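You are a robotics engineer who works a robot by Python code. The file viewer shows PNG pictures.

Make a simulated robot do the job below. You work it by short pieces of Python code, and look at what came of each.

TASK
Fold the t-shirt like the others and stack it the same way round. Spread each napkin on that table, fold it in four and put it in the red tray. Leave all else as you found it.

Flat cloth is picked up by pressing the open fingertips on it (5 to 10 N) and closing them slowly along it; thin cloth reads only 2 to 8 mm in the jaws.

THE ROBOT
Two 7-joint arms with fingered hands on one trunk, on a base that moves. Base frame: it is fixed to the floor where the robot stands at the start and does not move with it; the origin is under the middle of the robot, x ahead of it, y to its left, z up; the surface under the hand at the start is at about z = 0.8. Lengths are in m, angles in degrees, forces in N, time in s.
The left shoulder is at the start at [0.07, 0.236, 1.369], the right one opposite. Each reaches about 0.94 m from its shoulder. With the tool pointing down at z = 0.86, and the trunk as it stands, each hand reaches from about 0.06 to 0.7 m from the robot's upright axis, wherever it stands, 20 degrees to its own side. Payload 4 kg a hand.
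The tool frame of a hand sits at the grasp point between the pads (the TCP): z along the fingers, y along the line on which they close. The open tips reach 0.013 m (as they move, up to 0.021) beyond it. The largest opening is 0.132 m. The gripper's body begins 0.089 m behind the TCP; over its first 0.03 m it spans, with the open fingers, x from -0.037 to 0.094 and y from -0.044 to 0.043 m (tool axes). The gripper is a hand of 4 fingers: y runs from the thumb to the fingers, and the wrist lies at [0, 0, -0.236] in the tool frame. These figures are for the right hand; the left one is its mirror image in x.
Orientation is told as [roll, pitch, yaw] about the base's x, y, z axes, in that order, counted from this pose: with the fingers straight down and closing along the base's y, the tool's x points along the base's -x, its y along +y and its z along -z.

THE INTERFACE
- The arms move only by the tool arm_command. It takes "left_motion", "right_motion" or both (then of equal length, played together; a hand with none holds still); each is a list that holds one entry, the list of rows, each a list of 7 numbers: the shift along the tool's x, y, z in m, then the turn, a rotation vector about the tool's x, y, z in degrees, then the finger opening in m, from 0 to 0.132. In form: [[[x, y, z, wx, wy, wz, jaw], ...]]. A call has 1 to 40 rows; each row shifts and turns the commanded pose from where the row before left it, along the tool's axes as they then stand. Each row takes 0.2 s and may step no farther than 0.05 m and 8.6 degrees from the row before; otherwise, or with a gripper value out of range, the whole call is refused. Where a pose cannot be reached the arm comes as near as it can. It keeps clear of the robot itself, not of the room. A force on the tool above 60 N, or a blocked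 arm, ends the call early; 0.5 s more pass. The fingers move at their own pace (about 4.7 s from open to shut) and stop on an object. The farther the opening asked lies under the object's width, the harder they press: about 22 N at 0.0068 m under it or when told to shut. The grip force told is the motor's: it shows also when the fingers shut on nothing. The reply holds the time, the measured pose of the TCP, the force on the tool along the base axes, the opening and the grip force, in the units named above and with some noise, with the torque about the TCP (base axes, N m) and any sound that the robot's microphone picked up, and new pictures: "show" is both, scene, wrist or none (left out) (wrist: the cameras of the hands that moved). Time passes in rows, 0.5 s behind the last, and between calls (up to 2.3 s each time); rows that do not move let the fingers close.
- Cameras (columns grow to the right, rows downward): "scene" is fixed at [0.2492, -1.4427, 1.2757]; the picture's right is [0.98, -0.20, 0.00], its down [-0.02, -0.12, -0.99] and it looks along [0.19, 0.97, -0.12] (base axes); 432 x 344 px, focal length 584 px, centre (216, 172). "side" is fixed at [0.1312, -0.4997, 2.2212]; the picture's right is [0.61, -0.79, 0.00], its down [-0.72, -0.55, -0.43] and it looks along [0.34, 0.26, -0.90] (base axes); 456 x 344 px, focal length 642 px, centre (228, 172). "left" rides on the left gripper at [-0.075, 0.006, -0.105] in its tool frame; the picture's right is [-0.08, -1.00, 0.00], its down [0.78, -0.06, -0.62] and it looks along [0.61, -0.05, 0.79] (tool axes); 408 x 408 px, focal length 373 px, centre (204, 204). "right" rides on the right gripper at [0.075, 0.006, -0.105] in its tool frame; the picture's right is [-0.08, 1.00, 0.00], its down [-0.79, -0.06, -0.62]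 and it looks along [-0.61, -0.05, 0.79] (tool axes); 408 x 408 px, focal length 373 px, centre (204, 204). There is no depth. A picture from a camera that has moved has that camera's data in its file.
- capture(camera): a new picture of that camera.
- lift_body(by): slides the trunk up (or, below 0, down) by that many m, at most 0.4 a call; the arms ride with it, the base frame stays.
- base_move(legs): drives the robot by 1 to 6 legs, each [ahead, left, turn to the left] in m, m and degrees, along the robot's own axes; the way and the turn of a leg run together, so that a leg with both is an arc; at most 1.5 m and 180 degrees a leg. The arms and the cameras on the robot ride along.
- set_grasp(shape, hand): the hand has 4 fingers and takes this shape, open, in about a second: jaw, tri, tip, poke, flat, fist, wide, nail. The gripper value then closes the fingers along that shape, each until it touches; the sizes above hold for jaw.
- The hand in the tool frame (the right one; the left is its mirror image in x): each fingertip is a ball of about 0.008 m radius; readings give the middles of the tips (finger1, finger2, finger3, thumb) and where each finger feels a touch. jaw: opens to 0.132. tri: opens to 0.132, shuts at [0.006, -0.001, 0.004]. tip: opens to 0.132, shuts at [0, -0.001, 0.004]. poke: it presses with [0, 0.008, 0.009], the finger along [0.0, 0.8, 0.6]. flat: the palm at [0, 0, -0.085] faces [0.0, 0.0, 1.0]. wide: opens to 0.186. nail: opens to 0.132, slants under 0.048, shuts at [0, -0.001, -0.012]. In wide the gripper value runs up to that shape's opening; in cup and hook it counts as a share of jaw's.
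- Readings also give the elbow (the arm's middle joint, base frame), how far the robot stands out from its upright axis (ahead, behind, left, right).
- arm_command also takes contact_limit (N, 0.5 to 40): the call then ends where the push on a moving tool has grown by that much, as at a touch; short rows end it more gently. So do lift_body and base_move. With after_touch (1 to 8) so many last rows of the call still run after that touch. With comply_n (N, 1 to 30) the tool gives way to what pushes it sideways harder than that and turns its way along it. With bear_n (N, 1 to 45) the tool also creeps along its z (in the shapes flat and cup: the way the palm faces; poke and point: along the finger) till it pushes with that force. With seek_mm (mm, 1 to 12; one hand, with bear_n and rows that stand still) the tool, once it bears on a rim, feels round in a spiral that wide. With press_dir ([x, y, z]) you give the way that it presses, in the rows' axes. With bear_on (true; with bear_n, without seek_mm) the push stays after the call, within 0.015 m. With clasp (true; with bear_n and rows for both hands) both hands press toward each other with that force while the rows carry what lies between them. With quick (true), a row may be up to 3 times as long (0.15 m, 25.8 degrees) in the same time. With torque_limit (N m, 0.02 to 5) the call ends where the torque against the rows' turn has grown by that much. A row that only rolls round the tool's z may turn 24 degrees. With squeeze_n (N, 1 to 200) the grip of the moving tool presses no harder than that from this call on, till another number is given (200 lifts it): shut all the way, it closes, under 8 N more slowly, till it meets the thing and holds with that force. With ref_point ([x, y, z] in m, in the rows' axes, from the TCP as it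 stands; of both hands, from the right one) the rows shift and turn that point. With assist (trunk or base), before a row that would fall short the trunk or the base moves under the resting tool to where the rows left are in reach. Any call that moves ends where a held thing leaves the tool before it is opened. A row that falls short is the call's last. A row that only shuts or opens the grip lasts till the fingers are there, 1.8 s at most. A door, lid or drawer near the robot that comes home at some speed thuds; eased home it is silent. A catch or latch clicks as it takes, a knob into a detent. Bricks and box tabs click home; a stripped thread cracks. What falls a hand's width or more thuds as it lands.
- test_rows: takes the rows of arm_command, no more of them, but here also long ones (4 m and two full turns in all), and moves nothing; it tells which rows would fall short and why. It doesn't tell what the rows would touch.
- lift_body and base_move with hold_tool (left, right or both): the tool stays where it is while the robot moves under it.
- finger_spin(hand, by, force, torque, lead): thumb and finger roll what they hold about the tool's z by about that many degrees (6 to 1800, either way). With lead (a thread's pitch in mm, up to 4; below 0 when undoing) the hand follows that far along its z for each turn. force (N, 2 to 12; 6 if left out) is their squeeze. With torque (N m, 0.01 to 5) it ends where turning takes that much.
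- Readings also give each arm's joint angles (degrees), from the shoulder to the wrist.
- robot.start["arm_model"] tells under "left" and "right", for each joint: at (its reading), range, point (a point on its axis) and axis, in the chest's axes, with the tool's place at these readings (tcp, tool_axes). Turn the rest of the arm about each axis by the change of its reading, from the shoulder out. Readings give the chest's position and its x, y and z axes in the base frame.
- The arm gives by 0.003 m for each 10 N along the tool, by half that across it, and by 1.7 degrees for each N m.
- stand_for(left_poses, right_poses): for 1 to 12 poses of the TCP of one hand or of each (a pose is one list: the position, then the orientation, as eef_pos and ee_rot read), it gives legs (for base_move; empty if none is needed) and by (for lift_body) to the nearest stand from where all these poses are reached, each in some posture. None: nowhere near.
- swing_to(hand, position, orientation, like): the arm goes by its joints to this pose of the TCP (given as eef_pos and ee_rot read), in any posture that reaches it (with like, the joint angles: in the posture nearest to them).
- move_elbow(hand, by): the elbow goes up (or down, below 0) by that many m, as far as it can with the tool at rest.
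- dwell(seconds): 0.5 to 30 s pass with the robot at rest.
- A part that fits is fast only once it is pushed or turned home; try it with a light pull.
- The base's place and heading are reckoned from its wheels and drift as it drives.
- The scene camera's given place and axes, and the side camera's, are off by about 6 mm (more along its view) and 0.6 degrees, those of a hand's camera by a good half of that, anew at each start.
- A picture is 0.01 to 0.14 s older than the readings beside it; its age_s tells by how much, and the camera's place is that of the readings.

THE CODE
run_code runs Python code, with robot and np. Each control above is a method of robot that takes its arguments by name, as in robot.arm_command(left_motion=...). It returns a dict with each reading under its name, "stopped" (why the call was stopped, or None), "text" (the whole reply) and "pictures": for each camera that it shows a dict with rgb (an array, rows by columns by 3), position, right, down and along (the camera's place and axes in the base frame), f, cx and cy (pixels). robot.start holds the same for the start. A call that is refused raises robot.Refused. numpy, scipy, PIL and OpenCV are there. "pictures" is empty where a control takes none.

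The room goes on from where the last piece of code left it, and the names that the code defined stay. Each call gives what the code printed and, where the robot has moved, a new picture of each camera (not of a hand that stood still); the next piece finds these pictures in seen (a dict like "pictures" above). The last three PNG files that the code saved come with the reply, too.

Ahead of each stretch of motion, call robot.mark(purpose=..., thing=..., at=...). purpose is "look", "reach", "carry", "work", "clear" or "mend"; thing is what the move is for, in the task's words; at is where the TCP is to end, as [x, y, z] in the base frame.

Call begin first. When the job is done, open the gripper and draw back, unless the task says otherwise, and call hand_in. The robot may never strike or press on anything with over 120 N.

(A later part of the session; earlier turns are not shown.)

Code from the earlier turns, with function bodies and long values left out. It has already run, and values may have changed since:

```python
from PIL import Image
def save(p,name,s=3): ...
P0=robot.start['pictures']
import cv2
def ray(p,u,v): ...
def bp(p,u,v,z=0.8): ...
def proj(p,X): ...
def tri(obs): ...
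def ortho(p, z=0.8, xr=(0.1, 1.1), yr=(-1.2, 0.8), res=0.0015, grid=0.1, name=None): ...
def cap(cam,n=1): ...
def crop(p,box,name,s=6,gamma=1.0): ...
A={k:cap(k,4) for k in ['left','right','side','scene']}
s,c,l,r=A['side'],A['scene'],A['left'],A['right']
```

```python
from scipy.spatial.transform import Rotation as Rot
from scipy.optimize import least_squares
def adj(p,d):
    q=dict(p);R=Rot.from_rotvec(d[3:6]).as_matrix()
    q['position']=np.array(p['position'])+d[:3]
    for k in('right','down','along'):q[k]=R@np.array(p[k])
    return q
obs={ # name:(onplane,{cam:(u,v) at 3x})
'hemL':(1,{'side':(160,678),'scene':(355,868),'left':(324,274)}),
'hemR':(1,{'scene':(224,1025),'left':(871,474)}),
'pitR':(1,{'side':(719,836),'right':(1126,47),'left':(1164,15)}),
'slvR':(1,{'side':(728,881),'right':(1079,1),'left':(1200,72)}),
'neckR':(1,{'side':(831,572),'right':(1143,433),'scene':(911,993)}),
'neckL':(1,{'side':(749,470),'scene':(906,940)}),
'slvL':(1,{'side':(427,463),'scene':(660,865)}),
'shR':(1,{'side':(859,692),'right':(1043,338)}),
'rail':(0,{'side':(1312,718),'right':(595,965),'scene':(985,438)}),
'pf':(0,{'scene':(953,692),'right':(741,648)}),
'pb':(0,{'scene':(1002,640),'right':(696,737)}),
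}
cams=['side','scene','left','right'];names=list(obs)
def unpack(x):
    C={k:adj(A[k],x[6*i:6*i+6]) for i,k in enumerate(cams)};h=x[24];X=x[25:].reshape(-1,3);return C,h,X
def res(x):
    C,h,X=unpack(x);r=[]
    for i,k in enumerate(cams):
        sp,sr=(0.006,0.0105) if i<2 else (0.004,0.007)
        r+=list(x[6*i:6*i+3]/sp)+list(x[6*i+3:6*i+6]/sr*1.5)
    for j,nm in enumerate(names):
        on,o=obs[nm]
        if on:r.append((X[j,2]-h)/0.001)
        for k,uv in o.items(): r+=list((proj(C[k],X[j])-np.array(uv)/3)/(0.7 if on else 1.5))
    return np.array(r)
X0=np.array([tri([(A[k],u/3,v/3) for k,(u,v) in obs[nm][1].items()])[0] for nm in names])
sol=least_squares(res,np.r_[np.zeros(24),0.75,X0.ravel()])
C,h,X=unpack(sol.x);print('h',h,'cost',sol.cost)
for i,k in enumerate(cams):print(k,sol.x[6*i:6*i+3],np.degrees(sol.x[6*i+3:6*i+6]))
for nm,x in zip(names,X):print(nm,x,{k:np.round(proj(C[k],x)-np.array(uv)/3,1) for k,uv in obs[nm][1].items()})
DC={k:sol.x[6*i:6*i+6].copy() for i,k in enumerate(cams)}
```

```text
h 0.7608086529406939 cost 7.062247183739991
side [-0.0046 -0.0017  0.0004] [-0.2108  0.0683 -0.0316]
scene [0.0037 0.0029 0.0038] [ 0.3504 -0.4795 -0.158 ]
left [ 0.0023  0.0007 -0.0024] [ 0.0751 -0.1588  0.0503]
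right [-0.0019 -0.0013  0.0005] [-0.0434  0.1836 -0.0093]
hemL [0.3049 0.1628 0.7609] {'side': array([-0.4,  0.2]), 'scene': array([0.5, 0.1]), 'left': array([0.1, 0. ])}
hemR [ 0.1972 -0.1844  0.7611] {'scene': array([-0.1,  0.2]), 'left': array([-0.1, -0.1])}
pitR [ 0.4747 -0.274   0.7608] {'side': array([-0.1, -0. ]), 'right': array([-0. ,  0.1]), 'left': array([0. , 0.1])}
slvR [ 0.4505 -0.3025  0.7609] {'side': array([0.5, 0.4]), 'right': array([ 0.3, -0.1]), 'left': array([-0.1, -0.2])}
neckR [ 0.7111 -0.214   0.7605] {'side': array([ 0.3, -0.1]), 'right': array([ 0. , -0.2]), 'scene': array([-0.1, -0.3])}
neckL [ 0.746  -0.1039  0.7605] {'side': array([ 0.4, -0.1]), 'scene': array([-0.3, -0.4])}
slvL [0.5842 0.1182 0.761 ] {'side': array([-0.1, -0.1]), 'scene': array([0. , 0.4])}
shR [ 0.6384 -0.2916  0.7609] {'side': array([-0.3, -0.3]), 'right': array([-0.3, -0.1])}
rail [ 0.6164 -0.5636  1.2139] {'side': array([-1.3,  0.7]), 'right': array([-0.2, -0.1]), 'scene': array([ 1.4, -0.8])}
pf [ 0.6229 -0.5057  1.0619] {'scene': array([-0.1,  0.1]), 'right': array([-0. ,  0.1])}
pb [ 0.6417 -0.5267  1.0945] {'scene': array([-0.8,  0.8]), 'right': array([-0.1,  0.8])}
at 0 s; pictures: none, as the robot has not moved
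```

```python
H=0.76
hd=X[0]-X[1];ang=np.degrees(np.arctan2(-hd[0],hd[1]));print(ang,np.linalg.norm(hd))
TH=np.radians(-17.2)
N=np.array([np.cos(TH),np.sin(TH),0]);T=np.array([-np.sin(TH),np.cos(TH),0]);Z=np.array([0,0,1.])
def W(n,t,z): return n*N+t*T+z*Z
def L(p): p=np.asarray(p);return np.stack([p@N,p@T,p@Z],-1)
def ortho(p,z=None,nr=(0.15,0.95),tr=(-0.45,0.75),res=0.001,grid=0.05,name=None,gamma=0.8,pts=None):
    z=H if z is None else z
    ns=nr[1]-(np.arange(int(round((nr[1]-nr[0])/res)))+0.5)*res;ts=tr[1]-(np.arange(int(round((tr[1]-tr[0])/res)))+0.5)*res
    Nn,Tt=np.meshgrid(ns,ts,indexing='ij')
    Pt=Nn[...,None]*N+Tt[...,None]*T+z*Z
    uv=proj(p,Pt).astype(np.float32)
    a=(Pt-np.array(p['position']))@np.array(p['along']);uv[a<0.01]=-100
    src=(255*(p['rgb']/255.)**gamma).astype(np.uint8)
    im=cv2.remap(np.ascontiguousarray(src),uv[...,0]-0.5,uv[...,1]-0.5,cv2.INTER_CUBIC)
    if grid:
        ov=im.copy()
        gn=np.arange(np.ceil(nr[0]/grid-1e-6)*grid,nr[1],grid);gt=np.arange(np.ceil(tr[0]/grid-1e-6)*grid,tr[1],grid)
        for x in gn:
            r=int(round((nr[1]-x)/res));cv2.line(ov,(0,r),(im.shape[1],r),(255,255,0),1)
        for y in gt:
            c=int(round((tr[1]-y)/res));cv2.line(ov,(c,0),(c,im.shape[0]),(255,255,0),1)
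        im=cv2.addWeighted(im,0.78,ov,0.22,0)
        for x in gn:
            r=int(round((nr[1]-x)/res));cv2.putText(im,'%.2f'%x,(2,r-2),0,0.4,(255,255,255),1)
        for y in gt:
            c=int(round((tr[1]-y)/res));cv2.putText(im,'%.2f'%y,(c+2,12),0,0.4,(255,255,255),1)
    if pts is not None:
        for q in pts: cv2.circle(im,(int((tr[1]-q[1])/res),int((nr[1]-q[0])/res)),4,(255,0,0),1)
    if name: Image.fromarray(im).save(name)
    return im
for nm,x in zip(names,X):print(nm,L(x))
ortho(C['side'],name='o_side.png')
ortho(C['right'],z=0.8,tr=(-0.9,0.2),name='o_right.png')
ortho(C['left'],name='o_left.png',nr=(0.05,0.65));
for nm,o in {'stack near R':[(C['side'],412/7,60+905/7),(C['scene'],433/3,832/3)],'stack far R':[(C['side'],878/7,60+635/7),(C['scene'],620/3,840/3)],
 'stack far L':[(C['side'],597/7,60+218/7),(C['scene'],652/3,771/3)],'stack near L':[(C['side'],124/7,60+485/7),(C['scene'],468/3,769/3)],
 'tray near R':[(C['side'],375/3,350/3),(C['scene'],680/3,790/3)]}.items():
    x,e=tri(o);print(nm,L(x),e)
```

```text
-17.227257522415115 0.36356481271364277
hemL [0.2431 0.2457 0.7609]
hemR [ 0.2429 -0.1179  0.7611]
pitR [ 0.5345 -0.1214  0.7608]
slvR [ 0.5198 -0.1558  0.7609]
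neckR [0.7426 0.0058 0.7605]
neckL [0.7433 0.1213 0.7605]
slvL [0.5231 0.2857 0.761 ]
shR [ 0.6961 -0.0897  0.7609]
rail [ 0.7555 -0.3562  1.2139]
pf [ 0.7446 -0.2989  1.0619]
pb [ 0.7687 -0.3134  1.0945]
stack near R [0.3011 0.3142 0.7772] [array([-0.2,  0.3]), array([ 0.3, -0.1])]
stack far R [0.4867 0.3085 0.7789] [array([-1.1,  1.2]), array([ 1.4, -0.4])]
stack far L [0.4941 0.5137 0.7911] [array([-0.3,  0.3]), array([ 0.4, -0.1])]
stack near L [0.2957 0.5169 0.7859] [array([-0.6,  0.7]), array([ 0.8, -0.2])]
tray near R [0.535  0.3769 0.8096] [array([-0.3,  0.3]), array([ 0.3, -0.1])]
at 0 s; pictures: o_side.png, o_right.png, o_left.png
```

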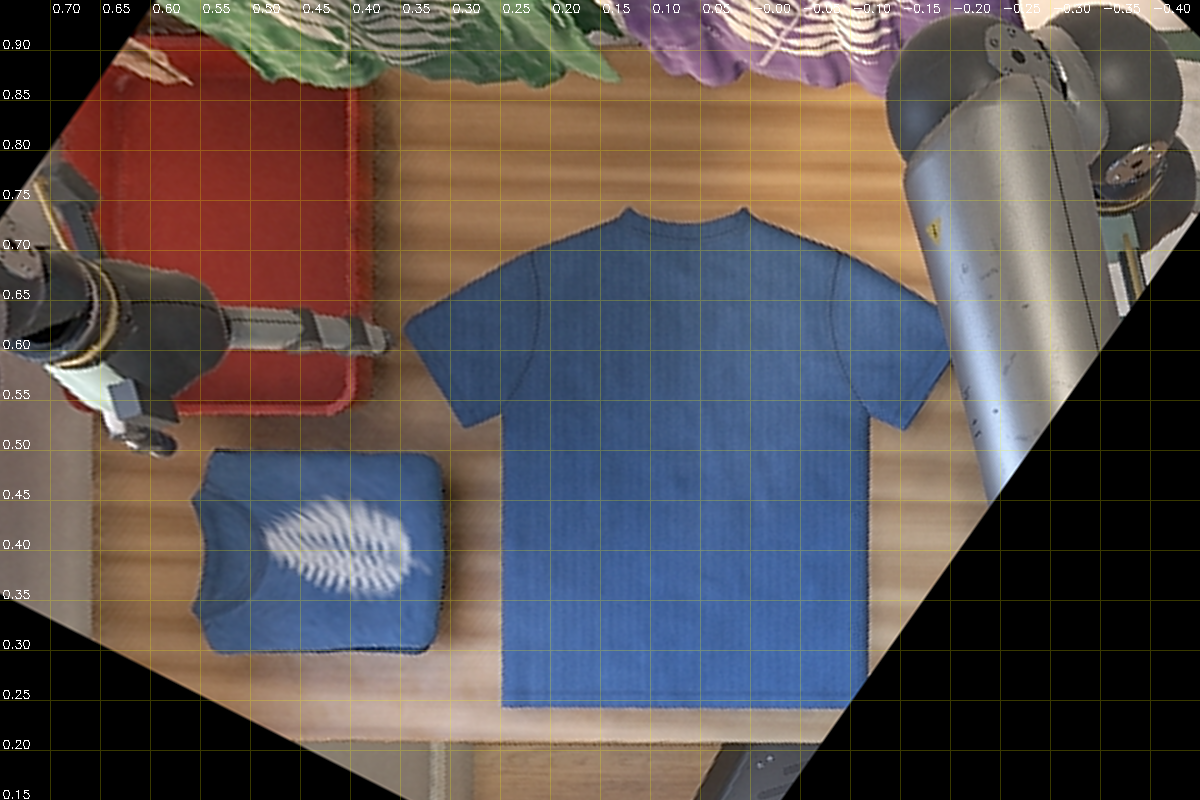

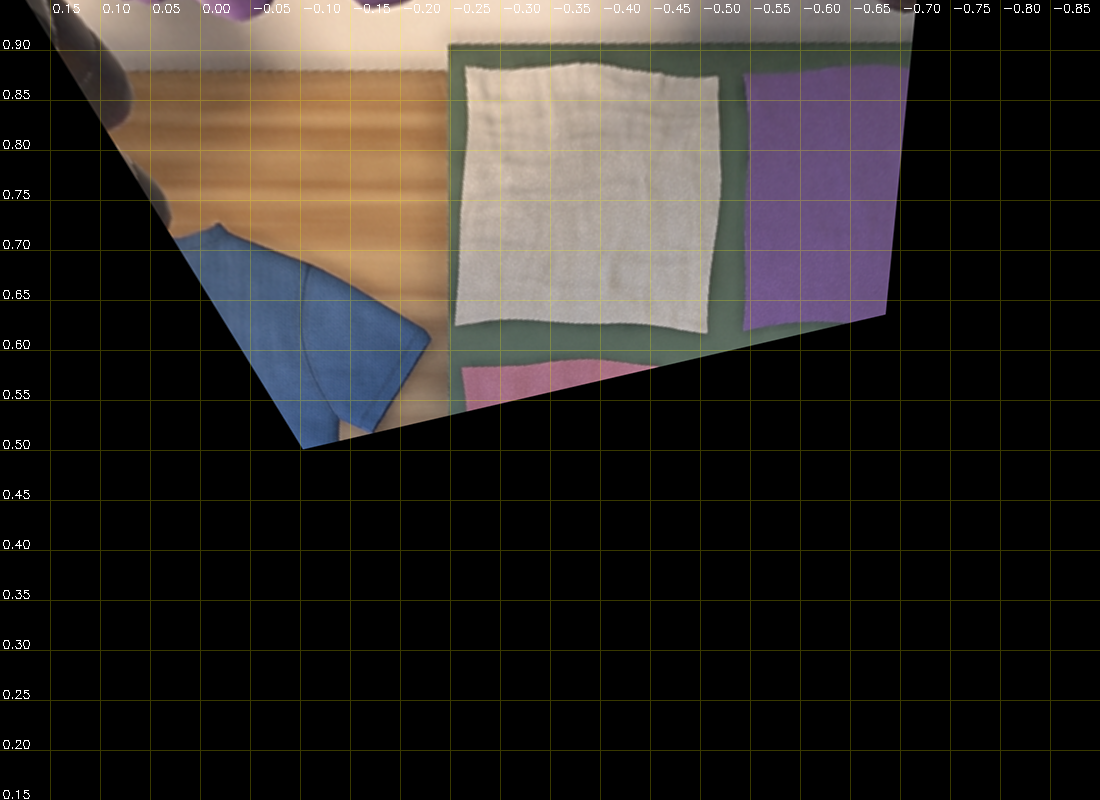

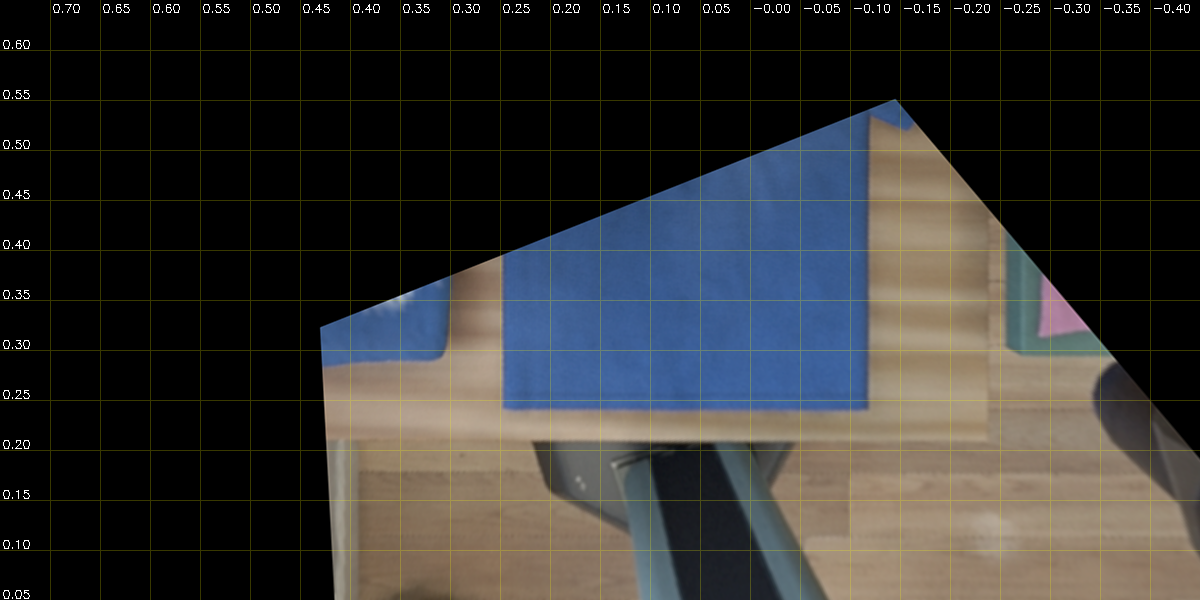

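```python
R0=np.diag([-1.,1,-1])
def RPY(r,p,y): return Rot.from_euler('xyz',[r,p,y],degrees=True).as_matrix()@R0
def toRPY(R): return Rot.from_matrix(R@R0.T).as_euler('xyz',degrees=True)
def ORI(yaw,lean=(0,0)):
    # yaw in table frame (deg); lean = direction*angle (deg) in (n,t) toward which the WRIST leans
    R=RPY(0,0,yaw+np.degrees(TH));v=lean[0]*N+lean[1]*T;a=np.linalg.norm(v)
    if a>1e-9: R=Rot.from_rotvec(np.cross(Z,v/a)*np.radians(a)).as_matrix()@R
    return R
AM=robot.start['arm_model'];ST={'r':robot.start}
def fk(hand,q,chest=None):
    m=AM[hand];Rm=np.eye(3);tm=np.zeros(3);pts=[]
    for i in range(7):
        p=np.array(m['point'][i]);pts.append(Rm@p+tm)
        Ri=Rot.from_rotvec(np.array(m['axis'][i])/np.linalg.norm(m['axis'][i])*np.radians(q[i]-m['at'][i])).as_matrix()
        tm=Rm@(p-Ri@p)+tm;Rm=Rm@Ri
    cp,cR=chest if chest is not None else (np.array(ST['r']['chest position']),np.array(ST['r']['chest axes']).T)
    return cp+cR@(Rm@np.array(m['tcp'])+tm),cR@Rm@np.array(m['tool_axes']).T,np.array([cp+cR@p for p in pts])
def ik(hand,p,R,q0,chest=None,w=0.0005):
    rg=np.array(AM[hand]['range']);q0=np.clip(q0,rg[:,0]+.1,rg[:,1]-.1)
    def f(q):
        a,b,_=fk(hand,q,chest);return np.r_[(a-p)*100,Rot.from_matrix(b@R.T).as_rotvec()*20,(q-q0)*w]
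    s=least_squares(f,q0,bounds=(rg[:,0],rg[:,1]));return s.x,np.linalg.norm(s.fun[:6])
def pose(h):
    r=ST['r'];return np.array(r[h+'_eef_pos']),RPY(*r[h+'_ee_rot'])
for h_ in('left','right'):
    a,b,pts=fk(h_,ST['r'][h_+'_joint angles']);print(a,toRPY(b),pts[3])
for dz in(-0.1,-0.2):
  ch=(np.array([0.004,-0.002,1.369+dz]),np.eye(3))
  for h_,n,t,yaw,ln in[('left',0.6,0.32,-90,(0,0)),('left',0.6,0.32,90,(0,0)),('left',0.6,0.0,-90,(0,-40)),('right',0.28,0.235,-90,(0,0)),('right',0.28,0.235,90,(0,0)),('right',0.28,0.09,-90,(0,-40)),('right',0.6,-0.19,-90,(0,0)),('right',0.6,0.12,-90,(0,30)),('left',0.28,-0.11,-90,(0,0)),('left',0.28,0.04,-90,(0,40)),('left',0.7,0.14,0,(-12,0)),('right',0.7,-0.01,0,(-12,0))]:
    q,e=ik(h_,W(n,t,0.772),ORI(yaw,ln),np.array(ST['r'][h_+'_joint angles']),ch)
    pts=fk(h_,q,ch)[2]
    print(dz,h_,n,t,yaw,ln,'err %.3f'%e,q.round(0),'elb',L(pts[3]).round(2),'j5',L(pts[4]).round(2))
```

```text
[0.4833 0.0093 1.2965] [-0.1027 -0.2093  0.0153] [0.2883 0.2486 1.641 ]
[ 0.3979 -0.5384  1.3132] [-0.0764 -0.4251  0.3395] [ 0.1031 -0.4722  1.6234]
-0.1 left 0.6 0.32 -90 (0, 0) err 13.650 [  99.   -2. -147.   79.  -40.    2. -172.] elb [0.34 0.32 1.3 ] j5 [0.49 0.21 1.09]
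-0.1 left 0.6 0.32 90 (0, 0) err 0.000 [  84.   -0. -137.   39.  -52.   30.  -54.] elb [0.33 0.32 1.21] j5 [0.58 0.29 1.08]
-0.1 left 0.6 0.0 -90 (0, -40) err 16.288 [  94.  -23. -134.   72.  -54.    0. -172.] elb [0.34 0.19 1.27] j5 [ 0.45 -0.    1.1 ]
-0.1 right 0.28 0.235 -90 (0, 0) err 25.870 [-66. 147.  33. 136.  -9. -11. 172.] elb [ 0.46 -0.29  1.37] j5 [ 0.4  -0.1   1.17]
-0.1 right 0.28 0.235 90 (0, 0) err 25.165 [-66. 147.  39. 136. -18.  -8.  12.] elb [ 0.46 -0.28  1.37] j5 [ 0.4  -0.08  1.19]
-0.1 right 0.28 0.09 -90 (0, -40) err 0.000 [-10.  34. -35. 125. -49. -41. 118.] elb [ 0.17 -0.38  0.97] j5 [ 0.3  -0.13  0.97]
-0.1 right 0.6 -0.19 -90 (0, 0) err 3.511 [-66. 147.   9. 100. -18.   8. 167.] elb [ 0.46 -0.3   1.36] j5 [ 0.56 -0.22  1.11]
-0.1 right 0.6 0.12 -90 (0, 30) err 23.190 [-66. 147.  38. 110. -34.   0. 172.] elb [ 0.46 -0.28  1.37] j5 [ 0.53 -0.08  1.19]
-0.1 left 0.28 -0.11 -90 (0, 0) err 1.188 [  70.  -23. -111.   90.  -75.  -19. -172.] elb [0.32 0.18 1.15] j5 [ 0.3  -0.1   1.09]
-0.1 left 0.28 0.04 -90 (0, 40) err 6.918 [ 101.   -7. -147.  120.   -7.  -17. -172.] elb [0.34 0.29 1.31] j5 [0.3  0.15 1.07]
-0.1 left 0.7 0.14 0 (-12, 0) err 1.654 [  75.  -23. -147.   18.  -40.   30. -128.] elb [0.33 0.19 1.17] j5 [0.58 0.13 1.06]
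-0.1 right 0.7 -0.01 0 (-12, 0) err 12.378 [-66. 147.  24. 100. -18.  -2.  78.] elb [ 0.46 -0.29  1.37] j5 [ 0.57 -0.15  1.15]
-0.2 left 0.6 0.32 -90 (0, 0) err 12.524 [ 113.   -1. -147.   87.  -39.   10. -172.] elb [0.32 0.32 1.28] j5 [0.49 0.22 1.08]
-0.2 left 0.6 0.32 90 (0, 0) err 0.000 [  97.    5. -132.   54.  -58.   29.  -52.] elb [0.33 0.36 1.19] j5 [0.58 0.29 1.08]
-0.2 left 0.6 0.0 -90 (0, -40) err 14.959 [ 107.  -23. -129.   78.  -58.    8. -172.] elb [0.33 0.18 1.24] j5 [ 0.45 -0.02  1.08]
-0.2 right 0.28 0.235 -90 (0, 0) err 21.608 [-66. 147.  40. 137. -12. -11. 172.] elb [ 0.46 -0.28  1.27] j5 [ 0.39 -0.08  1.09]
-0.2 right 0.28 0.235 90 (0, 0) err 19.999 [-66. 147.  51. 137. -26.  -5.  21.] elb [ 0.46 -0.28  1.28] j5 [ 0.39 -0.05  1.13]
-0.2 right 0.28 0.09 -90 (0, -40) err 0.000 [  9.  38. -41. 140. -68. -43. 155.] elb [ 0.26 -0.37  0.89] j5 [ 0.33 -0.12  0.98]
-0.2 right 0.6 -0.19 -90 (0, 0) err 0.000 [-65. 135.  33.  99. -49.  12. 157.] elb [ 0.44 -0.35  1.26] j5 [ 0.59 -0.18  1.09]
-0.2 right 0.6 0.12 -90 (0, 30) err 19.167 [-66. 147.  49. 107. -47.   4. 172.] elb [ 0.46 -0.28  1.28] j5 [ 0.53 -0.04  1.14]
-0.2 left 0.28 -0.11 -90 (0, 0) err 0.740 [  80.  -23.  -99.   97.  -84.  -10. -167.] elb [0.33 0.18 1.11] j5 [ 0.3  -0.1   1.09]
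-0.2 left 0.28 0.04 -90 (0, 40) err 4.780 [ 117.   -3. -147.  131.    2.  -12. -172.] elb [0.31 0.31 1.3 ] j5 [0.29 0.18 1.05]
-0.2 left 0.7 0.14 0 (-12, 0) err 0.078 [  89.  -23. -147.   27.  -45.   38. -124.] elb [0.34 0.19 1.14] j5 [0.6  0.11 1.05]
-0.2 right 0.7 -0.01 0 (-12, 0) err 6.455 [-66. 147.  36.  96. -33.   2.  78.] elb [ 0.46 -0.29  1.27] j5 [ 0.59 -0.1   1.1 ]
at 0 s; pictures: none, as the robot has not moved
```

```python
def rotm(a,th):
    K=np.array([[0,-a[2],a[1]],[a[2],0,-a[0]],[-a[1],a[0],0]]);return np.eye(3)+np.sin(th)*K+(1-np.cos(th))*K@K
MM={h:dict(P=np.array(AM[h]['point']),A=np.array(AM[h]['axis'])/np.linalg.norm(AM[h]['axis'],axis=1)[:,None],at=np.array(AM[h]['at']),rg=np.array(AM[h]['range']),tcp=np.array(AM[h]['tcp']),R=np.array(AM[h]['tool_axes']).T) for h in AM}
def fkj(h,q,ch):
    m=MM[h];Rm=ch[1].copy();tm=ch[0].copy();P=[];Ax=[]
    for i in range(7):
        p=m['P'][i];P.append(Rm@p+tm);Ax.append(Rm@m['A'][i])
        Ri=rotm(m['A'][i],np.radians(q[i]-m['at'][i]));tm=Rm@(p-Ri@p)+tm;Rm=Rm@Ri
    p=Rm@m['tcp']+tm;P=np.array(P);Ax=np.array(Ax)
    return p,Rm@m['R'],P,np.vstack([np.cross(Ax,p-P).T,Ax.T*0.2])
def ik2(h,p,R,q0,ch,it=80,k=0.3):
    rg=MM[h]['rg'];q=np.clip(np.array(q0,float),rg[:,0],rg[:,1]);mid=rg.mean(1);hw=(rg[:,1]-rg[:,0])/2
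    for i in range(it):
        a,b,P,J=fkj(h,q,ch);e=np.r_[p-a,0.2*Rot.from_matrix(R@b.T).as_rotvec()]
        Ji=J.T@np.linalg.inv(J@J.T+1e-4*np.eye(6))
        u=(q-mid)/hw;g=-(k if i<it-8 else 0)*u**5
        dq=Ji@e+(np.eye(7)-Ji@J)@g;dq*=min(1,0.3/(np.abs(dq).max()+1e-9))
        q=np.clip(q+np.degrees(dq),rg[:,0],rg[:,1])
    a,b,P,J=fkj(h,q,ch);e=np.r_[p-a,0.2*Rot.from_matrix(R@b.T).as_rotvec()]
    return q,np.linalg.norm(e),P,np.min(np.minimum(q-rg[:,0],rg[:,1]-q))
def chest(dz=0):
    return (np.array(ST['r']['chest position'])+[0,0,dz],np.array(ST['r']['chest axes']).T)
def best(h,p,R,ch,seeds=None):
    out=[]
    for j7 in(-120,0,120):
        for s in (seeds or [[60,20,-70,80,-40,0],[20,50,-30,100,-50,0]]):
            out.append(ik2(h,p,R,s+[j7],ch))
    ok=[o for o in out if o[1]<0.002]
    return max(ok,key=lambda o:o[3]) if ok else min(out,key=lambda o:o[1])
for dz in(0,-0.12):
  ch=chest(dz)
  for h_,n,t,yaw,ln in[('left',0.6,0.32,-90,(0,0)),('left',0.6,0.32,90,(0,0)),('left',0.6,0.0,90,(0,-40)),('right',0.28,0.235,-90,(0,0)),('right',0.28,0.235,90,(0,0)),('right',0.28,0.09,90,(0,-40)),('right',0.6,-0.19,-90,(0,0)),('right',0.6,-0.19,90,(0,0)),('right',0.6,0.12,90,(0,30)),('right',0.6,0.12,-90,(0,30)),('left',0.28,-0.11,-90,(0,0)),('left',0.28,-0.11,90,(0,0)),('left',0.28,0.04,90,(0,40)),('left',0.7,0.14,0,(-12,0)),('left',0.7,0.14,180,(-12,0)),('right',0.7,-0.01,0,(-12,0)),('right',0.7,-0.01,180,(-12,0))]:
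    q,e,P,mg=best(h_,W(n,t,0.772),ORI(yaw,ln),ch)
    print(dz,h_,n,t,yaw,ln,'err %.3f mg %.0f'%(e,mg),q.round(0),'elb',L(P[3]).round(2),'j5',L(P[4]).round(2))
```

```text
0 left 0.6 0.32 -90 (0, 0) err 0.000 mg 16 [ 50.  -7.  -9.  18.  -6. -68.  -1.] elb [0.28 0.29 1.17] j5 [0.53 0.32 1.04]
0 left 0.6 0.32 90 (0, 0) err 0.000 mg 10 [ 53. -10.   0.  12.  15. -64. 158.] elb [0.29 0.27 1.19] j5 [0.53 0.29 1.04]
0 left 0.6 0.0 90 (0, -40) err 0.306 mg 0 [ 41. -18. -63.  19.   5. -93. 172.] elb [0.25 0.18 1.14] j5 [0.47 0.1  0.98]
0 right 0.28 0.235 -90 (0, 0) err 0.000 mg 13 [  7. -10. -54.  78.  -2. -91.  74.] elb [ 0.17 -0.11  1.04] j5 [0.26 0.16 1.01]
0 right 0.28 0.235 90 (0, 0) err 0.000 mg 12 [ 10. -11. -48.  75. -37. -90. -77.] elb [ 0.18 -0.1   1.04] j5 [0.3  0.16 1.01]
0 right 0.28 0.09 90 (0, -40) err 0.000 mg 36 [ -1.  38. -54. 108. -26. -30. -73.] elb [ 0.2  -0.38  1.08] j5 [ 0.29 -0.13  0.98]
0 right 0.6 -0.19 -90 (0, 0) err 0.000 mg 18 [ 49.  45. -73.  68. -66. -21. 121.] elb [ 0.4  -0.36  1.2 ] j5 [ 0.61 -0.21  1.08]
0 right 0.6 -0.19 90 (0, 0) err 0.000 mg 23 [ 57.  45. -88.  69. -61. -13. -53.] elb [ 0.42 -0.35  1.22] j5 [ 0.61 -0.2   1.08]
0 right 0.6 0.12 90 (0, 30) err 0.033 mg 3 [  51.  -20.  -38.    9.    1.  -82. -130.] elb [0.35 0.01 1.19] j5 [0.52 0.17 1.03]
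0 right 0.6 0.12 -90 (0, 30) err 0.039 mg 7 [ 45. -16. -40.  22.   0. -88.  51.] elb [ 0.34 -0.02  1.16] j5 [0.51 0.16 1.02]
0 left 0.28 -0.11 -90 (0, 0) err 0.000 mg 13 [  4. -10. -67.  80.  -9. -91.  59.] elb [0.06 0.17 1.03] j5 [ 0.24 -0.04  1.01]
0 left 0.28 -0.11 90 (0, 0) err 0.000 mg 11 [  6. -12. -62.  77. -39. -90. -96.] elb [0.07 0.17 1.04] j5 [ 0.27 -0.03  1.01]
0 left 0.28 0.04 90 (0, 40) err 0.000 mg 39 [ 30.  32. -80.  96. -45. -13. -71.] elb [0.1  0.44 1.1 ] j5 [0.29 0.25 1.  ]
0 left 0.7 0.14 0 (-12, 0) err 0.047 mg 0 [ 56. -23. -17.   2.  -0. -48. 101.] elb [0.31 0.19 1.22] j5 [0.53 0.15 1.06]
0 left 0.7 0.14 180 (-12, 0) err 0.047 mg 0 [ 56. -23. -17.   3.  -0. -48. -79.] elb [0.31 0.19 1.22] j5 [0.53 0.15 1.06]
0 right 0.7 -0.01 0 (-12, 0) err 0.000 mg 34 [ 46.  15. -43.  41. -50. -50.   1.] elb [ 0.4  -0.19  1.15] j5 [ 0.64 -0.07  1.05]
0 right 0.7 -0.01 180 (-12, 0) err 0.000 mg 34 [  67.   14. -108.   40.  -50.   -6. -133.] elb [ 0.45 -0.17  1.23] j5 [ 0.64 -0.02  1.08]
-0.12 left 0.6 0.32 -90 (0, 0) err 0.000 mg 18 [ 53.  -1. -10.  34. -66. -82.  55.] elb [0.28 0.32 1.07] j5 [0.56 0.38 1.02]
-0.12 left 0.6 0.32 90 (0, 0) err 0.000 mg 14 [  79.    1. -111.   30.  -70.   13.  -74.] elb [0.33 0.32 1.17] j5 [0.6  0.3  1.08]
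-0.12 left 0.6 0.0 90 (0, -40) err 0.193 mg 0 [  49.  -23.  -62.   25.   -0. -104. -139.] elb [0.28 0.16 1.06] j5 [0.51 0.05 0.95]
-0.12 right 0.28 0.235 -90 (0, 0) err 0.000 mg 6 [  85.  -17. -117.   89.  -65.   -4. -147.] elb [0.41 0.01 1.21] j5 [0.28 0.24 1.09]
-0.12 right 0.28 0.235 90 (0, 0) err 0.000 mg 8 [  80.  -15. -111.   88.  -71.   -9.   30.] elb [0.41 0.   1.18] j5 [0.29 0.24 1.09]
-0.12 right 0.28 0.09 90 (0, -40) err 0.000 mg 16 [  5.  44. -53. 128. -41. -40. -50.] elb [ 0.24 -0.4   0.98] j5 [ 0.31 -0.13  0.97]
-0.12 right 0.6 -0.19 -90 (0, 0) err 0.000 mg 13 [ 73.  54. -94.  87. -71.  -9. 139.] elb [ 0.42 -0.39  1.18] j5 [ 0.61 -0.2   1.09]
-0.12 right 0.6 -0.19 90 (0, 0) err 0.000 mg 16 [  78.   53. -101.   88.  -68.   -7.  -39.] elb [ 0.43 -0.39  1.19] j5 [ 0.61 -0.2   1.09]
-0.12 right 0.6 0.12 90 (0, 30) err 0.000 mg 7 [  56.  -16.  -30.   21.  -30. -100. -106.] elb [ 0.38 -0.01  1.09] j5 [0.58 0.17 1.  ]
-0.12 right 0.6 0.12 -90 (0, 30) err 0.000 mg 8 [  53.  -15.  -32.   28.  -19. -103.   65.] elb [ 0.37 -0.02  1.07] j5 [0.57 0.17 1.  ]
-0.12 left 0.28 -0.11 -90 (0, 0) err 0.000 mg 5 [   6.  -11.  -71.   97.    7. -110.   47.] elb [0.07 0.17 0.92] j5 [ 0.23 -0.06  0.98]
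-0.12 left 0.28 -0.11 90 (0, 0) err 0.025 mg 0 [  73.  -23. -110.   88.  -78.  -15.    7.] elb [0.32 0.18 1.15] j5 [ 0.31 -0.1   1.08]
-0.12 left 0.28 0.04 90 (0, 40) err 0.000 mg 27 [ 43.  37. -82. 117. -52. -16. -50.] elb [0.14 0.48 1.04] j5 [0.29 0.25 1.  ]
-0.12 left 0.7 0.14 0 (-12, 0) err 0.000 mg 2 [ 58. -21. -18.  19.  -5. -67. 105.] elb [0.31 0.2  1.1 ] j5 [0.58 0.16 1.02]
-0.12 left 0.7 0.14 180 (-12, 0) err 0.000 mg 2 [ 59. -21. -19.  18. -10. -66. -70.] elb [0.31 0.2  1.11] j5 [0.58 0.16 1.02]
-0.12 right 0.7 -0.01 0 (-12, 0) err 0.000 mg 26 [ 33.   4.  -2.  68. -47. -89. -26.] elb [ 0.35 -0.16  0.98] j5 [ 0.62 -0.08  1.  ]
-0.12 right 0.7 -0.01 180 (-12, 0) err 0.000 mg 23 [ 29.   0. -11.  73.  22. -91.  95.] elb [ 0.32 -0.14  0.96] j5 [ 0.57 -0.02  0.99]
at 0 s; pictures: none, as the robot has not moved
```

```python
def chest_at(n,t,hd=0,z=1.369): return (W(n,t,z),Rot.from_euler('z',hd+np.degrees(TH),degrees=True).as_matrix())
for z in(1.32,1.27,1.22):
  ch=chest_at(0.01,0.064,0,z)
  for h_,n,t,yaw,ln in[('left',0.6,0.32,-90,(0,0)),('left',0.6,0.32,90,(0,0)),('left',0.6,0.0,90,(0,-30)),('left',0.6,0.0,-90,(0,-30)),('right',0.28,0.235,-90,(0,0)),('right',0.28,0.235,90,(0,0)),('right',0.28,0.09,-90,(0,-40)),('right',0.7,-0.01,0,(-12,0))]:
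    q,e,P,mg=best(h_,W(n,t,0.772),ORI(yaw,ln),ch)
    print(z,h_,n,t,yaw,ln,'err %.3f mg %.0f'%(e,mg),q.round(0),'elb',L(P[3]).round(2),'j5',L(P[4]).round(2))
l=C['left']
for nm,u,v,z in[('skirting',58,240,0),('skirting',38,470,0),('bin foot',150,515,0),('pedal',270,610,0.02),('cupboard',200,810,0.0),('cupboard',390,865,0.0),('base',360,345,0.25),('base',365,415,0.25),('base',735,482,0.25),('chair leg',757,850,0),('chair leg',897,960,0),('blue box',980,1085,0)]:
    print(nm,L(bp(l,u/3,v/3,z)).round(2))
print('sill',[L(bp(C['scene'],722/3,557/3,z)).round(2) for z in(0.98,1.0,1.02)])
print('sill side',[L(bp(C['side'],50/3,115/3,z)).round(2) for z in(0.98,1.0,1.02)])
```

```text
1.32 left 0.6 0.32 -90 (0, 0) err 0.000 mg 15 [ 65.  29. -89.  57. -69. -12. 116.] elb [0.37 0.44 1.19] j5 [0.61 0.33 1.09]
1.32 left 0.6 0.32 90 (0, 0) err 0.000 mg 21 [ 30.  -2.  -6.  60.  63. -91. 123.] elb [0.28 0.28 1.04] j5 [0.56 0.25 1.01]
1.32 left 0.6 0.0 90 (0, -30) err 0.107 mg 3 [  48.  -20.  -48.   19.   -0.  -91. -134.] elb [0.33 0.16 1.13] j5 [0.54 0.02 1.  ]
1.32 left 0.6 0.0 -90 (0, -30) err 0.063 mg 2 [ 46. -21. -48.  26.  -0. -92.  46.] elb [0.32 0.15 1.12] j5 [ 0.52 -0.01  1.01]
1.32 right 0.28 0.235 -90 (0, 0) err 0.000 mg 14 [  5.  -9. -63.  88.   2. -99.  62.] elb [ 0.12 -0.09  0.98] j5 [0.24 0.17 1.  ]
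1.32 right 0.28 0.235 90 (0, 0) err 0.000 mg 12 [   3.  -11.  -57.   88.  -21.  -99. -102.] elb [ 0.11 -0.08  0.99] j5 [0.26 0.16 1.  ]
1.32 right 0.28 0.09 -90 (0, -40) err 0.000 mg 32 [  4.  35. -50. 112. -50. -31. 111.] elb [ 0.12 -0.35  1.02] j5 [ 0.29 -0.13  0.98]
1.32 right 0.7 -0.01 0 (-12, 0) err 0.000 mg 23 [ 54.  -0. -43.  30. -48. -52. -13.] elb [ 0.37 -0.15  1.13] j5 [ 0.63 -0.07  1.05]
1.27 left 0.6 0.32 -90 (0, 0) err 0.000 mg 13 [ 74.  32. -97.  67. -71.  -6. 124.] elb [0.37 0.46 1.18] j5 [0.61 0.33 1.09]
1.27 left 0.6 0.32 90 (0, 0) err 0.000 mg 16 [  77.   32. -103.   68.  -68.   -3.  -53.] elb [0.38 0.46 1.19] j5 [0.6  0.32 1.09]
1.27 left 0.6 0.0 90 (0, -30) err 0.056 mg 0 [  50.  -23.  -46.   24.   -0.  -97. -135.] elb [0.33 0.15 1.09] j5 [ 0.54 -0.02  1.  ]
1.27 left 0.6 0.0 -90 (0, -30) err 0.069 mg 0 [ 51. -23. -45.  22.  -0. -97.  45.] elb [0.33 0.15 1.09] j5 [ 0.55 -0.01  0.99]
1.27 right 0.28 0.235 -90 (0, 0) err 0.000 mg 8 [   7.  -10.  -66.   95.    9. -107.   58.] elb [ 0.13 -0.08  0.94] j5 [0.24 0.17 0.99]
1.27 right 0.28 0.235 90 (0, 0) err 0.000 mg 2 [  73.  -21. -111.   86.  -74.  -15.   18.] elb [ 0.37 -0.02  1.17] j5 [0.3  0.24 1.08]
1.27 right 0.28 0.09 -90 (0, -40) err 0.000 mg 23 [ 11.  39. -54. 121. -53. -31. 123.] elb [ 0.15 -0.37  0.99] j5 [ 0.3  -0.13  0.98]
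1.27 right 0.7 -0.01 0 (-12, 0) err 0.000 mg 24 [ 54.   2. -40.  39. -60. -58.  -4.] elb [ 0.37 -0.16  1.09] j5 [ 0.64 -0.08  1.04]
1.22 left 0.6 0.32 -90 (0, 0) err 0.000 mg 12 [  82.   34. -103.   73.  -72.   -1.  130.] elb [0.38 0.47 1.17] j5 [0.6  0.32 1.09]
1.22 left 0.6 0.32 90 (0, 0) err 0.000 mg 15 [  85.   33. -108.   74.  -69.    2.  -48.] elb [0.38 0.47 1.19] j5 [0.6  0.32 1.09]
1.22 left 0.6 0.0 90 (0, -30) err 0.099 mg 0 [  58.  -23.  -41.   16.   -6.  -98. -132.] elb [0.35 0.15 1.08] j5 [0.58 0.01 0.98]
1.22 left 0.6 0.0 -90 (0, -30) err 0.100 mg 0 [ 57. -23. -42.  17.  -3. -98.  46.] elb [0.35 0.15 1.07] j5 [0.58 0.01 0.97]
1.22 right 0.28 0.235 -90 (0, 0) err 0.000 mg 1 [  10.  -11.  -67.  100.   12. -114.   57.] elb [ 0.14 -0.08  0.89] j5 [0.24 0.18 0.98]
1.22 right 0.28 0.235 90 (0, 0) err 0.000 mg 1 [  84.  -22. -111.   93.  -72.   -7.   25.] elb [ 0.38 -0.01  1.18] j5 [0.29 0.24 1.09]
1.22 right 0.28 0.09 -90 (0, -40) err 0.000 mg 15 [ 21.  42. -61. 129. -56. -31. 137.] elb [ 0.19 -0.38  0.97] j5 [ 0.31 -0.13  0.99]
1.22 right 0.7 -0.01 0 (-12, 0) err 0.000 mg 20 [ 46.  -3. -16.  52. -57. -82. -19.] elb [ 0.35 -0.15  1.  ] j5 [ 0.62 -0.08  1.01]
skirting [-0.19  0.65  0.  ]
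skirting [-0.54  0.64  0.  ]
bin foot [-0.56  0.48  0.  ]
pedal [-0.66  0.28  0.02]
cupboard [-1.19  0.31  0.  ]
cupboard [-1.21 -0.05  0.  ]
base [-0.06  0.24  0.25]
base [-0.14  0.22  0.25]
base [-0.06 -0.21  0.25]
chair leg [-0.91 -0.69  0.  ]
chair leg [-1.12 -1.11  0.  ]
blue box [-1.47 -1.55  0.  ]
sill [array([0.55, 0.81, 0.98]), array([0.56, 0.67, 1.  ]), array([0.56, 0.53, 1.02])]
sill side [array([0.41, 0.61, 0.98]), array([0.4 , 0.59, 1.  ]), array([0.4 , 0.58, 1.02])]
at 0 s; pictures: none, as the robot has not moved
```

```python
TC=0.064
def arc(n,t0,t1,yaw,ln0,ln1,k=7,z0=0.772):
    r=abs(t1-t0)/2;out=[]
    for s in np.linspace(0,1,k):
        out.append((W(n,(t0+t1)/2+(t0-t1)/2*np.cos(np.pi*s),z0+0.85*r*np.sin(np.pi*s)+0.01*s),ORI(yaw,(0,ln0+(ln1-ln0)*s))))
    return out
def follow(h,poses,ch,q):
    out=[]
    for p,R in poses:
        q,e,P,mg=ik2(h,p,R,q,ch,it=40);out.append((q,e,P,mg))
    return out
for nb,z in[(0.01,1.32),(0.04,1.32),(0.04,1.28),(0.07,1.32)]:
    ch=chest_at(nb,TC,0,z)
    for h_,ps,seeds in[('left',arc(0.605,0.315,0.007,-90,0,-10),[[65,29,-89,57,-69,-12,116]]),('left',arc(0.605,0.315,0.007,90,0,-10),[[65,29,-89,57,-69,-12,-60]]),
       ('right',arc(0.28,0.236,0.086,-90,0,-40),[[5,-9,-63,88,2,-99,62],[50,-10,-90,90,-60,-30,130]]),('right',arc(0.28,0.236,0.086,90,0,-40),[[5,-9,-63,88,2,-99,-110],[50,-10,-90,90,-60,-30,-30]])]:
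        for sd in seeds:
            o=follow(h_,ps,ch,sd)
            print(nb,z,h_,'err %.3f mg %.0f'%(max(a[1] for a in o),min(a[3] for a in o)),o[0][0].round(0),o[-1][0].round(0),'elb',L(o[0][2][3]).round(2),L(o[-1][2][3]).round(2))
```

```text
0.01 1.32 left err 0.104 mg 0 [ 65.  27. -88.  55. -70. -12. 115.] [  74.  -23. -147.   19.  -40.   52.  172.] elb [0.37 0.43 1.19] [0.37 0.15 1.21]
0.01 1.32 left err 0.143 mg 0 [ 69.  27. -96.  57. -66.  -7. -61.] [  77.  -23. -147.   21.  -33.   56.    4.] elb [0.38 0.43 1.2 ] [0.37 0.15 1.22]
0.01 1.32 right err 0.033 mg 0 [  5.  -9. -65.  88.   6. -99.  59.] [ -22.  -23.  -10.  111.   84. -102.  -84.] elb [ 0.12 -0.09  0.99] [-0.01 -0.03  1.01]
0.01 1.32 right err 0.044 mg 0 [ 39. -16. -82.  71. -84. -53. 172.] [  8.  38. -55. 115. -48. -29. 115.] elb [ 0.29 -0.05  1.07] [ 0.13 -0.36  1.04]
0.01 1.32 right err 0.295 mg 0 [   3.  -11.  -59.   88.  -15.  -99. -106.] [ -27.  -23.   23.  129.  -25.  -96. -172.] elb [ 0.11 -0.08  0.99] [-0.05 -0.05  1.02]
0.01 1.32 right err 0.000 mg 4 [  61.  -19. -109.   77.  -75.  -25.    8.] [ 21.  43. -72. 115. -38. -26. -59.] elb [ 0.35 -0.03  1.16] [ 0.18 -0.38  1.07]
0.04 1.32 left err 0.000 mg 1 [ 65.  32. -90.  66. -69. -14. 121.] [ 47. -18. -34.  30. -49. -82.  83.] elb [0.39 0.46 1.19] [0.36 0.18 1.12]
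0.04 1.32 left err 0.066 mg 0 [ 69.  32. -97.  67. -66.  -9. -56.] [  73.  -23. -147.   24.  -59.   35.  -19.] elb [0.39 0.46 1.2 ] [0.4  0.15 1.2 ]
0.04 1.32 right err 0.042 mg 0 [  4.  -8. -68.  91.   6. -99.  63.] [ -27.  -23.  -11.  114.   84. -101.  -88.] elb [ 0.14 -0.09  0.98] [-0.01 -0.03  1.02]
0.04 1.32 right err 0.042 mg 0 [   0.  -12.  -55.   88.  -40. -100.   95.] [ -27.  -23.  -11.  114.   84. -101.  -88.] elb [ 0.13 -0.07  0.99] [-0.01 -0.03  1.02]
0.04 1.32 right err 0.302 mg 0 [   2.   -9.  -63.   90.  -13.  -99. -104.] [ -33.  -23.   22.  133.  -24.  -93. -172.] elb [ 0.13 -0.09  0.98] [-0.05 -0.04  1.03]
0.04 1.32 right err 0.000 mg 3 [  60.  -20. -110.   80.  -76.  -26.   12.] [ 16.  44. -72. 118. -35. -29. -62.] elb [ 0.37 -0.02  1.15] [ 0.19 -0.39  1.06]
0.04 1.28 left err 0.058 mg 0 [ 72.  35. -95.  73. -71. -10. 127.] [  75.  -23. -129.   22.  -73.   18.  146.] elb [0.39 0.47 1.18] [0.4  0.14 1.18]
0.04 1.28 left err 0.049 mg 0 [  75.   34. -102.   74.  -67.   -6.  -50.] [  77.  -23. -134.   27.  -70.   22.  -29.] elb [0.4  0.47 1.2 ] [0.4  0.15 1.19]
0.04 1.28 right err 0.002 mg 0 [   5.   -8.  -69.   96.    8. -105.   62.] [ -31.  -23.  -18.  123.   72. -102.  -68.] elb [ 0.15 -0.09  0.94] [-0.03 -0.03  0.99]
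0.04 1.28 right err 0.087 mg 0 [ 47. -18. -91.  82. -84. -43. 172.] [  9.  42. -58. 125. -48. -33. 122.] elb [ 0.34 -0.03  1.06] [ 0.17 -0.38  1.01]
0.04 1.28 right err 0.234 mg 0 [   2.   -9.  -64.   96.   -8. -105. -108.] [ -42.  -23.    9.  134.  -11.  -93. -172.] elb [ 0.13 -0.09  0.94] [-0.08 -0.04  1.02]
0.04 1.28 right err 0.000 mg 1 [  69.  -22. -112.   87.  -75.  -18.   21.] [ 21.  46. -74. 125. -39. -31. -54.] elb [ 0.39 -0.01  1.16] [ 0.21 -0.4   1.04]
0.07 1.32 left err 0.000 mg 2 [ 64.  37. -90.  75. -69. -16. 126.] [ 53. -17. -48.  27. -73. -69. 112.] elb [0.4  0.48 1.19] [0.41 0.18 1.14]
0.07 1.32 left err 0.018 mg 0 [ 68.  36. -98.  76. -66. -12. -51.] [  67.  -23. -106.   20.  -76.   -8.  -43.] elb [0.41 0.48 1.2 ] [0.42 0.14 1.19]
0.07 1.32 right err 0.058 mg 0 [   3.   -6.  -72.   93.    6. -100.   67.] [ -31.  -23.  -10.  116.   84. -100.  -93.] elb [ 0.16 -0.1   0.98] [-0.   -0.03  1.03]
0.07 1.32 right err 0.058 mg 0 [  -1.   -9.  -61.   91.  -30. -100.   91.] [ -31.  -23.  -10.  116.   84. -100.  -93.] elb [ 0.15 -0.09  0.98] [-0.   -0.03  1.03]
0.07 1.32 right err 0.317 mg 0 [   1.   -7.  -67.   93.  -12. -100. -101.] [ -39.  -23.   22.  136.  -24.  -89. -172.] elb [ 0.15 -0.1   0.98] [-0.04 -0.04  1.05]
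0.07 1.32 right err 0.000 mg 1 [  58.  -22. -111.   83.  -77.  -28.   17.] [ 11.  45. -72. 121. -32. -32. -66.] elb [ 0.4  -0.01  1.15] [ 0.2  -0.39  1.06]
at 0 s; pictures: none, as the robot has not moved
```

```python
for dz in(0,-0.05,-0.09):
    ch=chest(dz)
    for h_,ps,seeds in[('right',arc(0.605,-0.187,0.121,-90,0,10),[[49,45,-73,68,-66,-21,121]]),('right',arc(0.605,-0.187,0.121,90,0,10),[[57,45,-88,69,-61,-13,-53]]),
       ('left',arc(0.28,-0.108,0.042,-90,0,35),[[5,-9,-63,88,2,-99,62],[30,0,-70,80,-60,-50,130]]),('left',arc(0.28,-0.108,0.042,90,0,35),[[60,-10,-110,80,-70,-25,10]])]:
        for sd in seeds:
            o=follow(h_,ps,ch,sd)
            print(dz,h_,'err %.3f mg %.0f'%(max(a[1] for a in o),min(a[3] for a in o)),o[0][0].round(0),o[-1][0].round(0),'elb',L(o[0][2][3]).round(2),L(o[-1][2][3]).round(2))
def rows_from(p,R,poses):
    rows=[]
    for (p2,R2,j) in poses:
        d=R.T@(np.asarray(p2)-p);w=np.degrees(Rot.from_matrix(R.T@R2).as_rotvec())
        rows.append([float(v) for v in (*d,*w,j)]);p=np.asarray(p2);R=R2
    return rows
def test(**kw):
    a={h+'_motion':[rows_from(*pose(h),ps)] for h,ps in kw.items()}
    return robot.test_rows(**a)['text']
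print(test(right=[(W(0.55,-0.2,0.9),ORI(90),0.04),(W(0.605,-0.187,0.772),ORI(90),0.04),(W(0.605,-0.03,0.9),ORI(90),0.04),(W(0.605,0.121,0.78),ORI(90,(0,10)),0.04)],
           left=[(W(0.3,-0.0,0.9),ORI(90),0.04),(W(0.28,-0.108,0.772),ORI(90),0.04),(W(0.28,-0.03,0.84),ORI(90,(0,15)),0.04),(W(0.28,0.042,0.78),ORI(90,(0,35)),0.04)]))
```

```text
0 right err 0.000 mg 5 [ 49.  44. -72.  66. -66. -21. 121.] [ 46.  -9. -27.  27. -29. -78.  69.] elb [ 0.4  -0.35  1.2 ] [ 0.37 -0.06  1.15]
0 right err 0.138 mg 0 [ 57.  44. -87.  68. -61. -13. -53.] [  70.  -20. -147.   20.  -44.   47.   -1.] elb [ 0.42 -0.35  1.22] [0.37 0.01 1.24]
0 left err 0.054 mg 0 [  4. -10. -67.  81.  -4. -91.  55.] [-18. -23.  -9.  99.  58. -95. -73.] elb [0.06 0.17 1.03] [-0.03  0.09  1.06]
0 left err 0.054 mg 0 [  6. -11. -62.  77. -38. -90.  83.] [-18. -23.  -9.  99.  58. -95. -73.] elb [0.07 0.17 1.04] [-0.03  0.09  1.06]
0 left err 0.000 mg 4 [ 41. -19. -98.  66. -78. -45. -24.] [ 32.  31. -81. 100. -48. -20. -66.] elb [0.24 0.17 1.13] [0.12 0.44 1.11]
-0.05 right err 0.000 mg 2 [ 58.  48. -82.  75. -69. -16. 130.] [  72.  -19. -145.   18.  -63.   34.  159.] elb [ 0.42 -0.37  1.19] [0.39 0.01 1.2 ]
-0.05 right err 0.000 mg 2 [ 65.  49. -93.  77. -64. -11. -47.] [  74.  -18. -145.   23.  -61.   34.  -18.] elb [ 0.43 -0.37  1.21] [0.39 0.   1.21]
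-0.05 left err 0.000 mg 4 [  4. -10. -69.  89.   1. -99.  51.] [ -19.  -19.  -20.  108.   58. -103.  -59.] elb [0.06 0.17 0.98] [-0.04  0.1   1.  ]
-0.05 left err 0.000 mg 4 [  2. -12. -61.  87. -25. -99.  69.] [ -19.  -19.  -20.  108.   58. -103.  -59.] elb [0.05 0.16 0.99] [-0.04  0.1   1.  ]
-0.05 left err 0.000 mg 0 [  58.  -23. -109.   77.  -78.  -27.   -6.] [ 39.  34. -84. 109. -51. -20. -56.] elb [0.29 0.17 1.15] [0.13 0.46 1.08]
-0.09 right err 0.000 mg 2 [ 66.  51. -89.  82. -70. -12. 135.] [  73.  -16. -108.   12.  -79.    3.  139.] elb [ 0.42 -0.38  1.18] [0.39 0.01 1.18]
-0.09 right err 0.000 mg 10 [ 72.  51. -98.  83. -67.  -8. -42.] [  77.  -13. -122.   26.  -74.   15.  -29.] elb [ 0.43 -0.38  1.2 ] [ 0.41 -0.01  1.19]
-0.09 left err 0.000 mg 6 [   5.  -10.  -70.   94.    5. -105.   48.] [ -19.  -14.  -26.  115.   54. -108.  -48.] elb [0.06 0.17 0.94] [-0.05  0.13  0.95]
-0.09 left err 0.000 mg 6 [   1.  -12.  -62.   93.  -18. -106.   63.] [ -19.  -14.  -26.  115.   54. -108.  -48.] elb [0.05 0.16 0.95] [-0.05  0.13  0.95]
-0.09 left err 0.014 mg 0 [  67.  -23. -110.   84.  -78.  -20.    3.] [ 45.  35. -86. 115. -52. -20. -47.] elb [0.31 0.17 1.15] [0.15 0.47 1.07]
left hand would fall short: row 2 (row 2: the arm would meet the robot's body; short by 0.042 m and 0.0 degrees; another posture of the arm reaches the last pose; with assist the robot looks for a place from which the rows are in reach)
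right hand would fall short: row 2, 3, 4 (row 2: joint 1, 2 at its end (1 is at the shoulder); short by 0.132 m and 0.0 degrees; another posture of the arm reaches the last pose; with assist the robot looks for a place from which the rows are in reach)
left fingertips at the last pose, as now bent (base frame): [[0.213, -0.005, 0.763], [0.207, -0.023, 0.776], [0.202, -0.041, 0.79], [0.351, -0.067, 0.777]]
right fingertips at the last pose, as now bent (base frame): [[0.535, -0.063, 0.78], [0.542, -0.041, 0.776], [0.549, -0.02, 0.772], [0.684, -0.085, 0.777]]
at 0 s; pictures: scene, side
```

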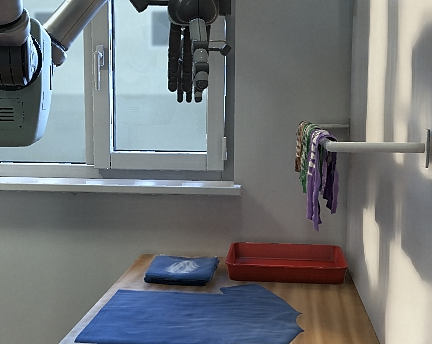

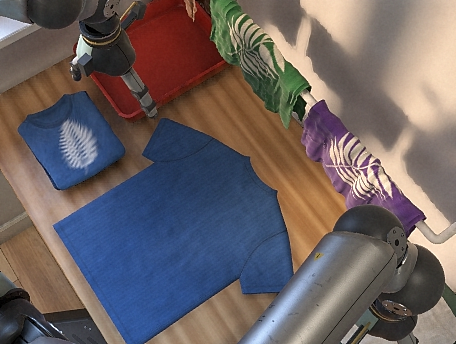

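```python
for yaw in(90,-90):
  for ln in(15,25,35):
    print(yaw,ln,test(left=[(W(0.3,-0.0,0.9),ORI(yaw,(0,ln)),0.04),(W(0.28,-0.108,0.772),ORI(yaw,(0,ln)),0.04),(W(0.28,-0.03,0.84),ORI(yaw,(0,ln+10)),0.04),(W(0.28,0.042,0.78),ORI(yaw,(0,ln+25)),0.04)]).split('left fingertips')[0])
ch=chest(-0.07)
for yaw,sd in((90,[65,49,-93,77,-64,-11,-47]),(-90,[58,48,-82,75,-69,-16,130])):
    q1,e,P,mg=ik2('right',W(0.6,-0.187,0.87),ORI(yaw),sd,ch);q0=np.array(ST['r']['right_joint angles']);print(yaw,q1.round(0),e,mg)
    for s_ in np.linspace(0,1,7):
        a,b,P,J=fkj('right',q0+(q1-q0)*s_,ch);print('  ',L(a).round(2),toRPY(b).round(0),'wrist',L(P[5]).round(2),'elb',L(P[3]).round(2))
```

```text
90 15 every row is in reach

90 25 every row is in reach

90 35 every row is in reach

-90 15 left hand would fall short: row 2, 3, 4 (row 2: joint 2, 7 at its end (1 is at the shoulder); short by 0.039 m and 0.0 degrees; another posture of the arm reaches the last pose; with assist the robot looks for a place from which the rows are in reach)

-90 25 left hand would fall short: row 1, 2, 3, 4 (row 1: joint 3, 7 at its end (1 is at the shoulder); short by 0.012 m and 3.0 degrees; another posture of the arm reaches the last pose; with assist the robot looks for a place from which the rows are in reach)

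-90 35 left hand would fall short: row 1, 2, 3, 4 (row 1: joint 3, 7 at its end (1 is at the shoulder); short by 0.054 m and 14.0 degrees; another posture of the arm reaches the last pose; with assist the robot looks for a place from which the rows are in reach)

90 [  87.   55. -107.   93.  -71.   -3.  -35.] 2.496139082310089e-16 13.093158738455614
   [ 0.54 -0.4   1.24] [-0. -0.  0.] wrist [ 0.54 -0.4   1.48] elb [ 0.24 -0.42  1.55]
   [ 0.52 -0.47  1.16] [ 6. -4. -2.] wrist [ 0.51 -0.5   1.4 ] elb [ 0.21 -0.49  1.48]
   [ 0.51 -0.47  1.06] [13. -6.  2.] wrist [ 0.5  -0.53  1.29] elb [ 0.21 -0.53  1.4 ]
   [ 0.51 -0.41  0.96] [17. -7. 12.] wrist [ 0.52 -0.49  1.18] elb [ 0.25 -0.54  1.32]
   [ 0.53 -0.32  0.89] [17. -9. 29.] wrist [ 0.56 -0.39  1.12] elb [ 0.3  -0.51  1.27]
   [ 0.56 -0.24  0.86] [10. -8. 50.] wrist [ 0.58 -0.29  1.1 ] elb [ 0.37 -0.46  1.25]
   [ 0.6  -0.19  0.87] [ 0.  0. 73.] wrist [ 0.6  -0.19  1.11] elb [ 0.43 -0.39  1.28]
-90 [  83.   55. -101.   92.  -74.   -5.  144.] 2.595310137166596e-16 10.453489648370763
   [ 0.54 -0.4   1.24] [-0. -0.  0.] wrist [ 0.54 -0.4   1.48] elb [ 0.24 -0.42  1.55]
   [ 0.52 -0.47  1.17] [  7.  -1. -31.] wrist [ 0.51 -0.5   1.4 ] elb [ 0.21 -0.49  1.48]
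   [ 0.51 -0.47  1.06] [ 11.   7. -56.] wrist [ 0.5  -0.53  1.29] elb [ 0.21 -0.53  1.4 ]
   [ 0.51 -0.42  0.97] [  7.  16. -75.] wrist [ 0.52 -0.49  1.19] elb [ 0.24 -0.53  1.32]
   [ 0.53 -0.33  0.9 ] [ -0.  18. -90.] wrist [ 0.56 -0.4   1.12] elb [ 0.3  -0.51  1.27]
   [ 0.56 -0.25  0.87] [  -5.   11. -100.] wrist [ 0.58 -0.29  1.1 ] elb [ 0.37 -0.46  1.25]
   [ 0.6  -0.19  0.87] [   0.    0. -107.] wrist [ 0.6  -0.19  1.11] elb [ 0.43 -0.39  1.27]
at 0 s; pictures: scene, side
```

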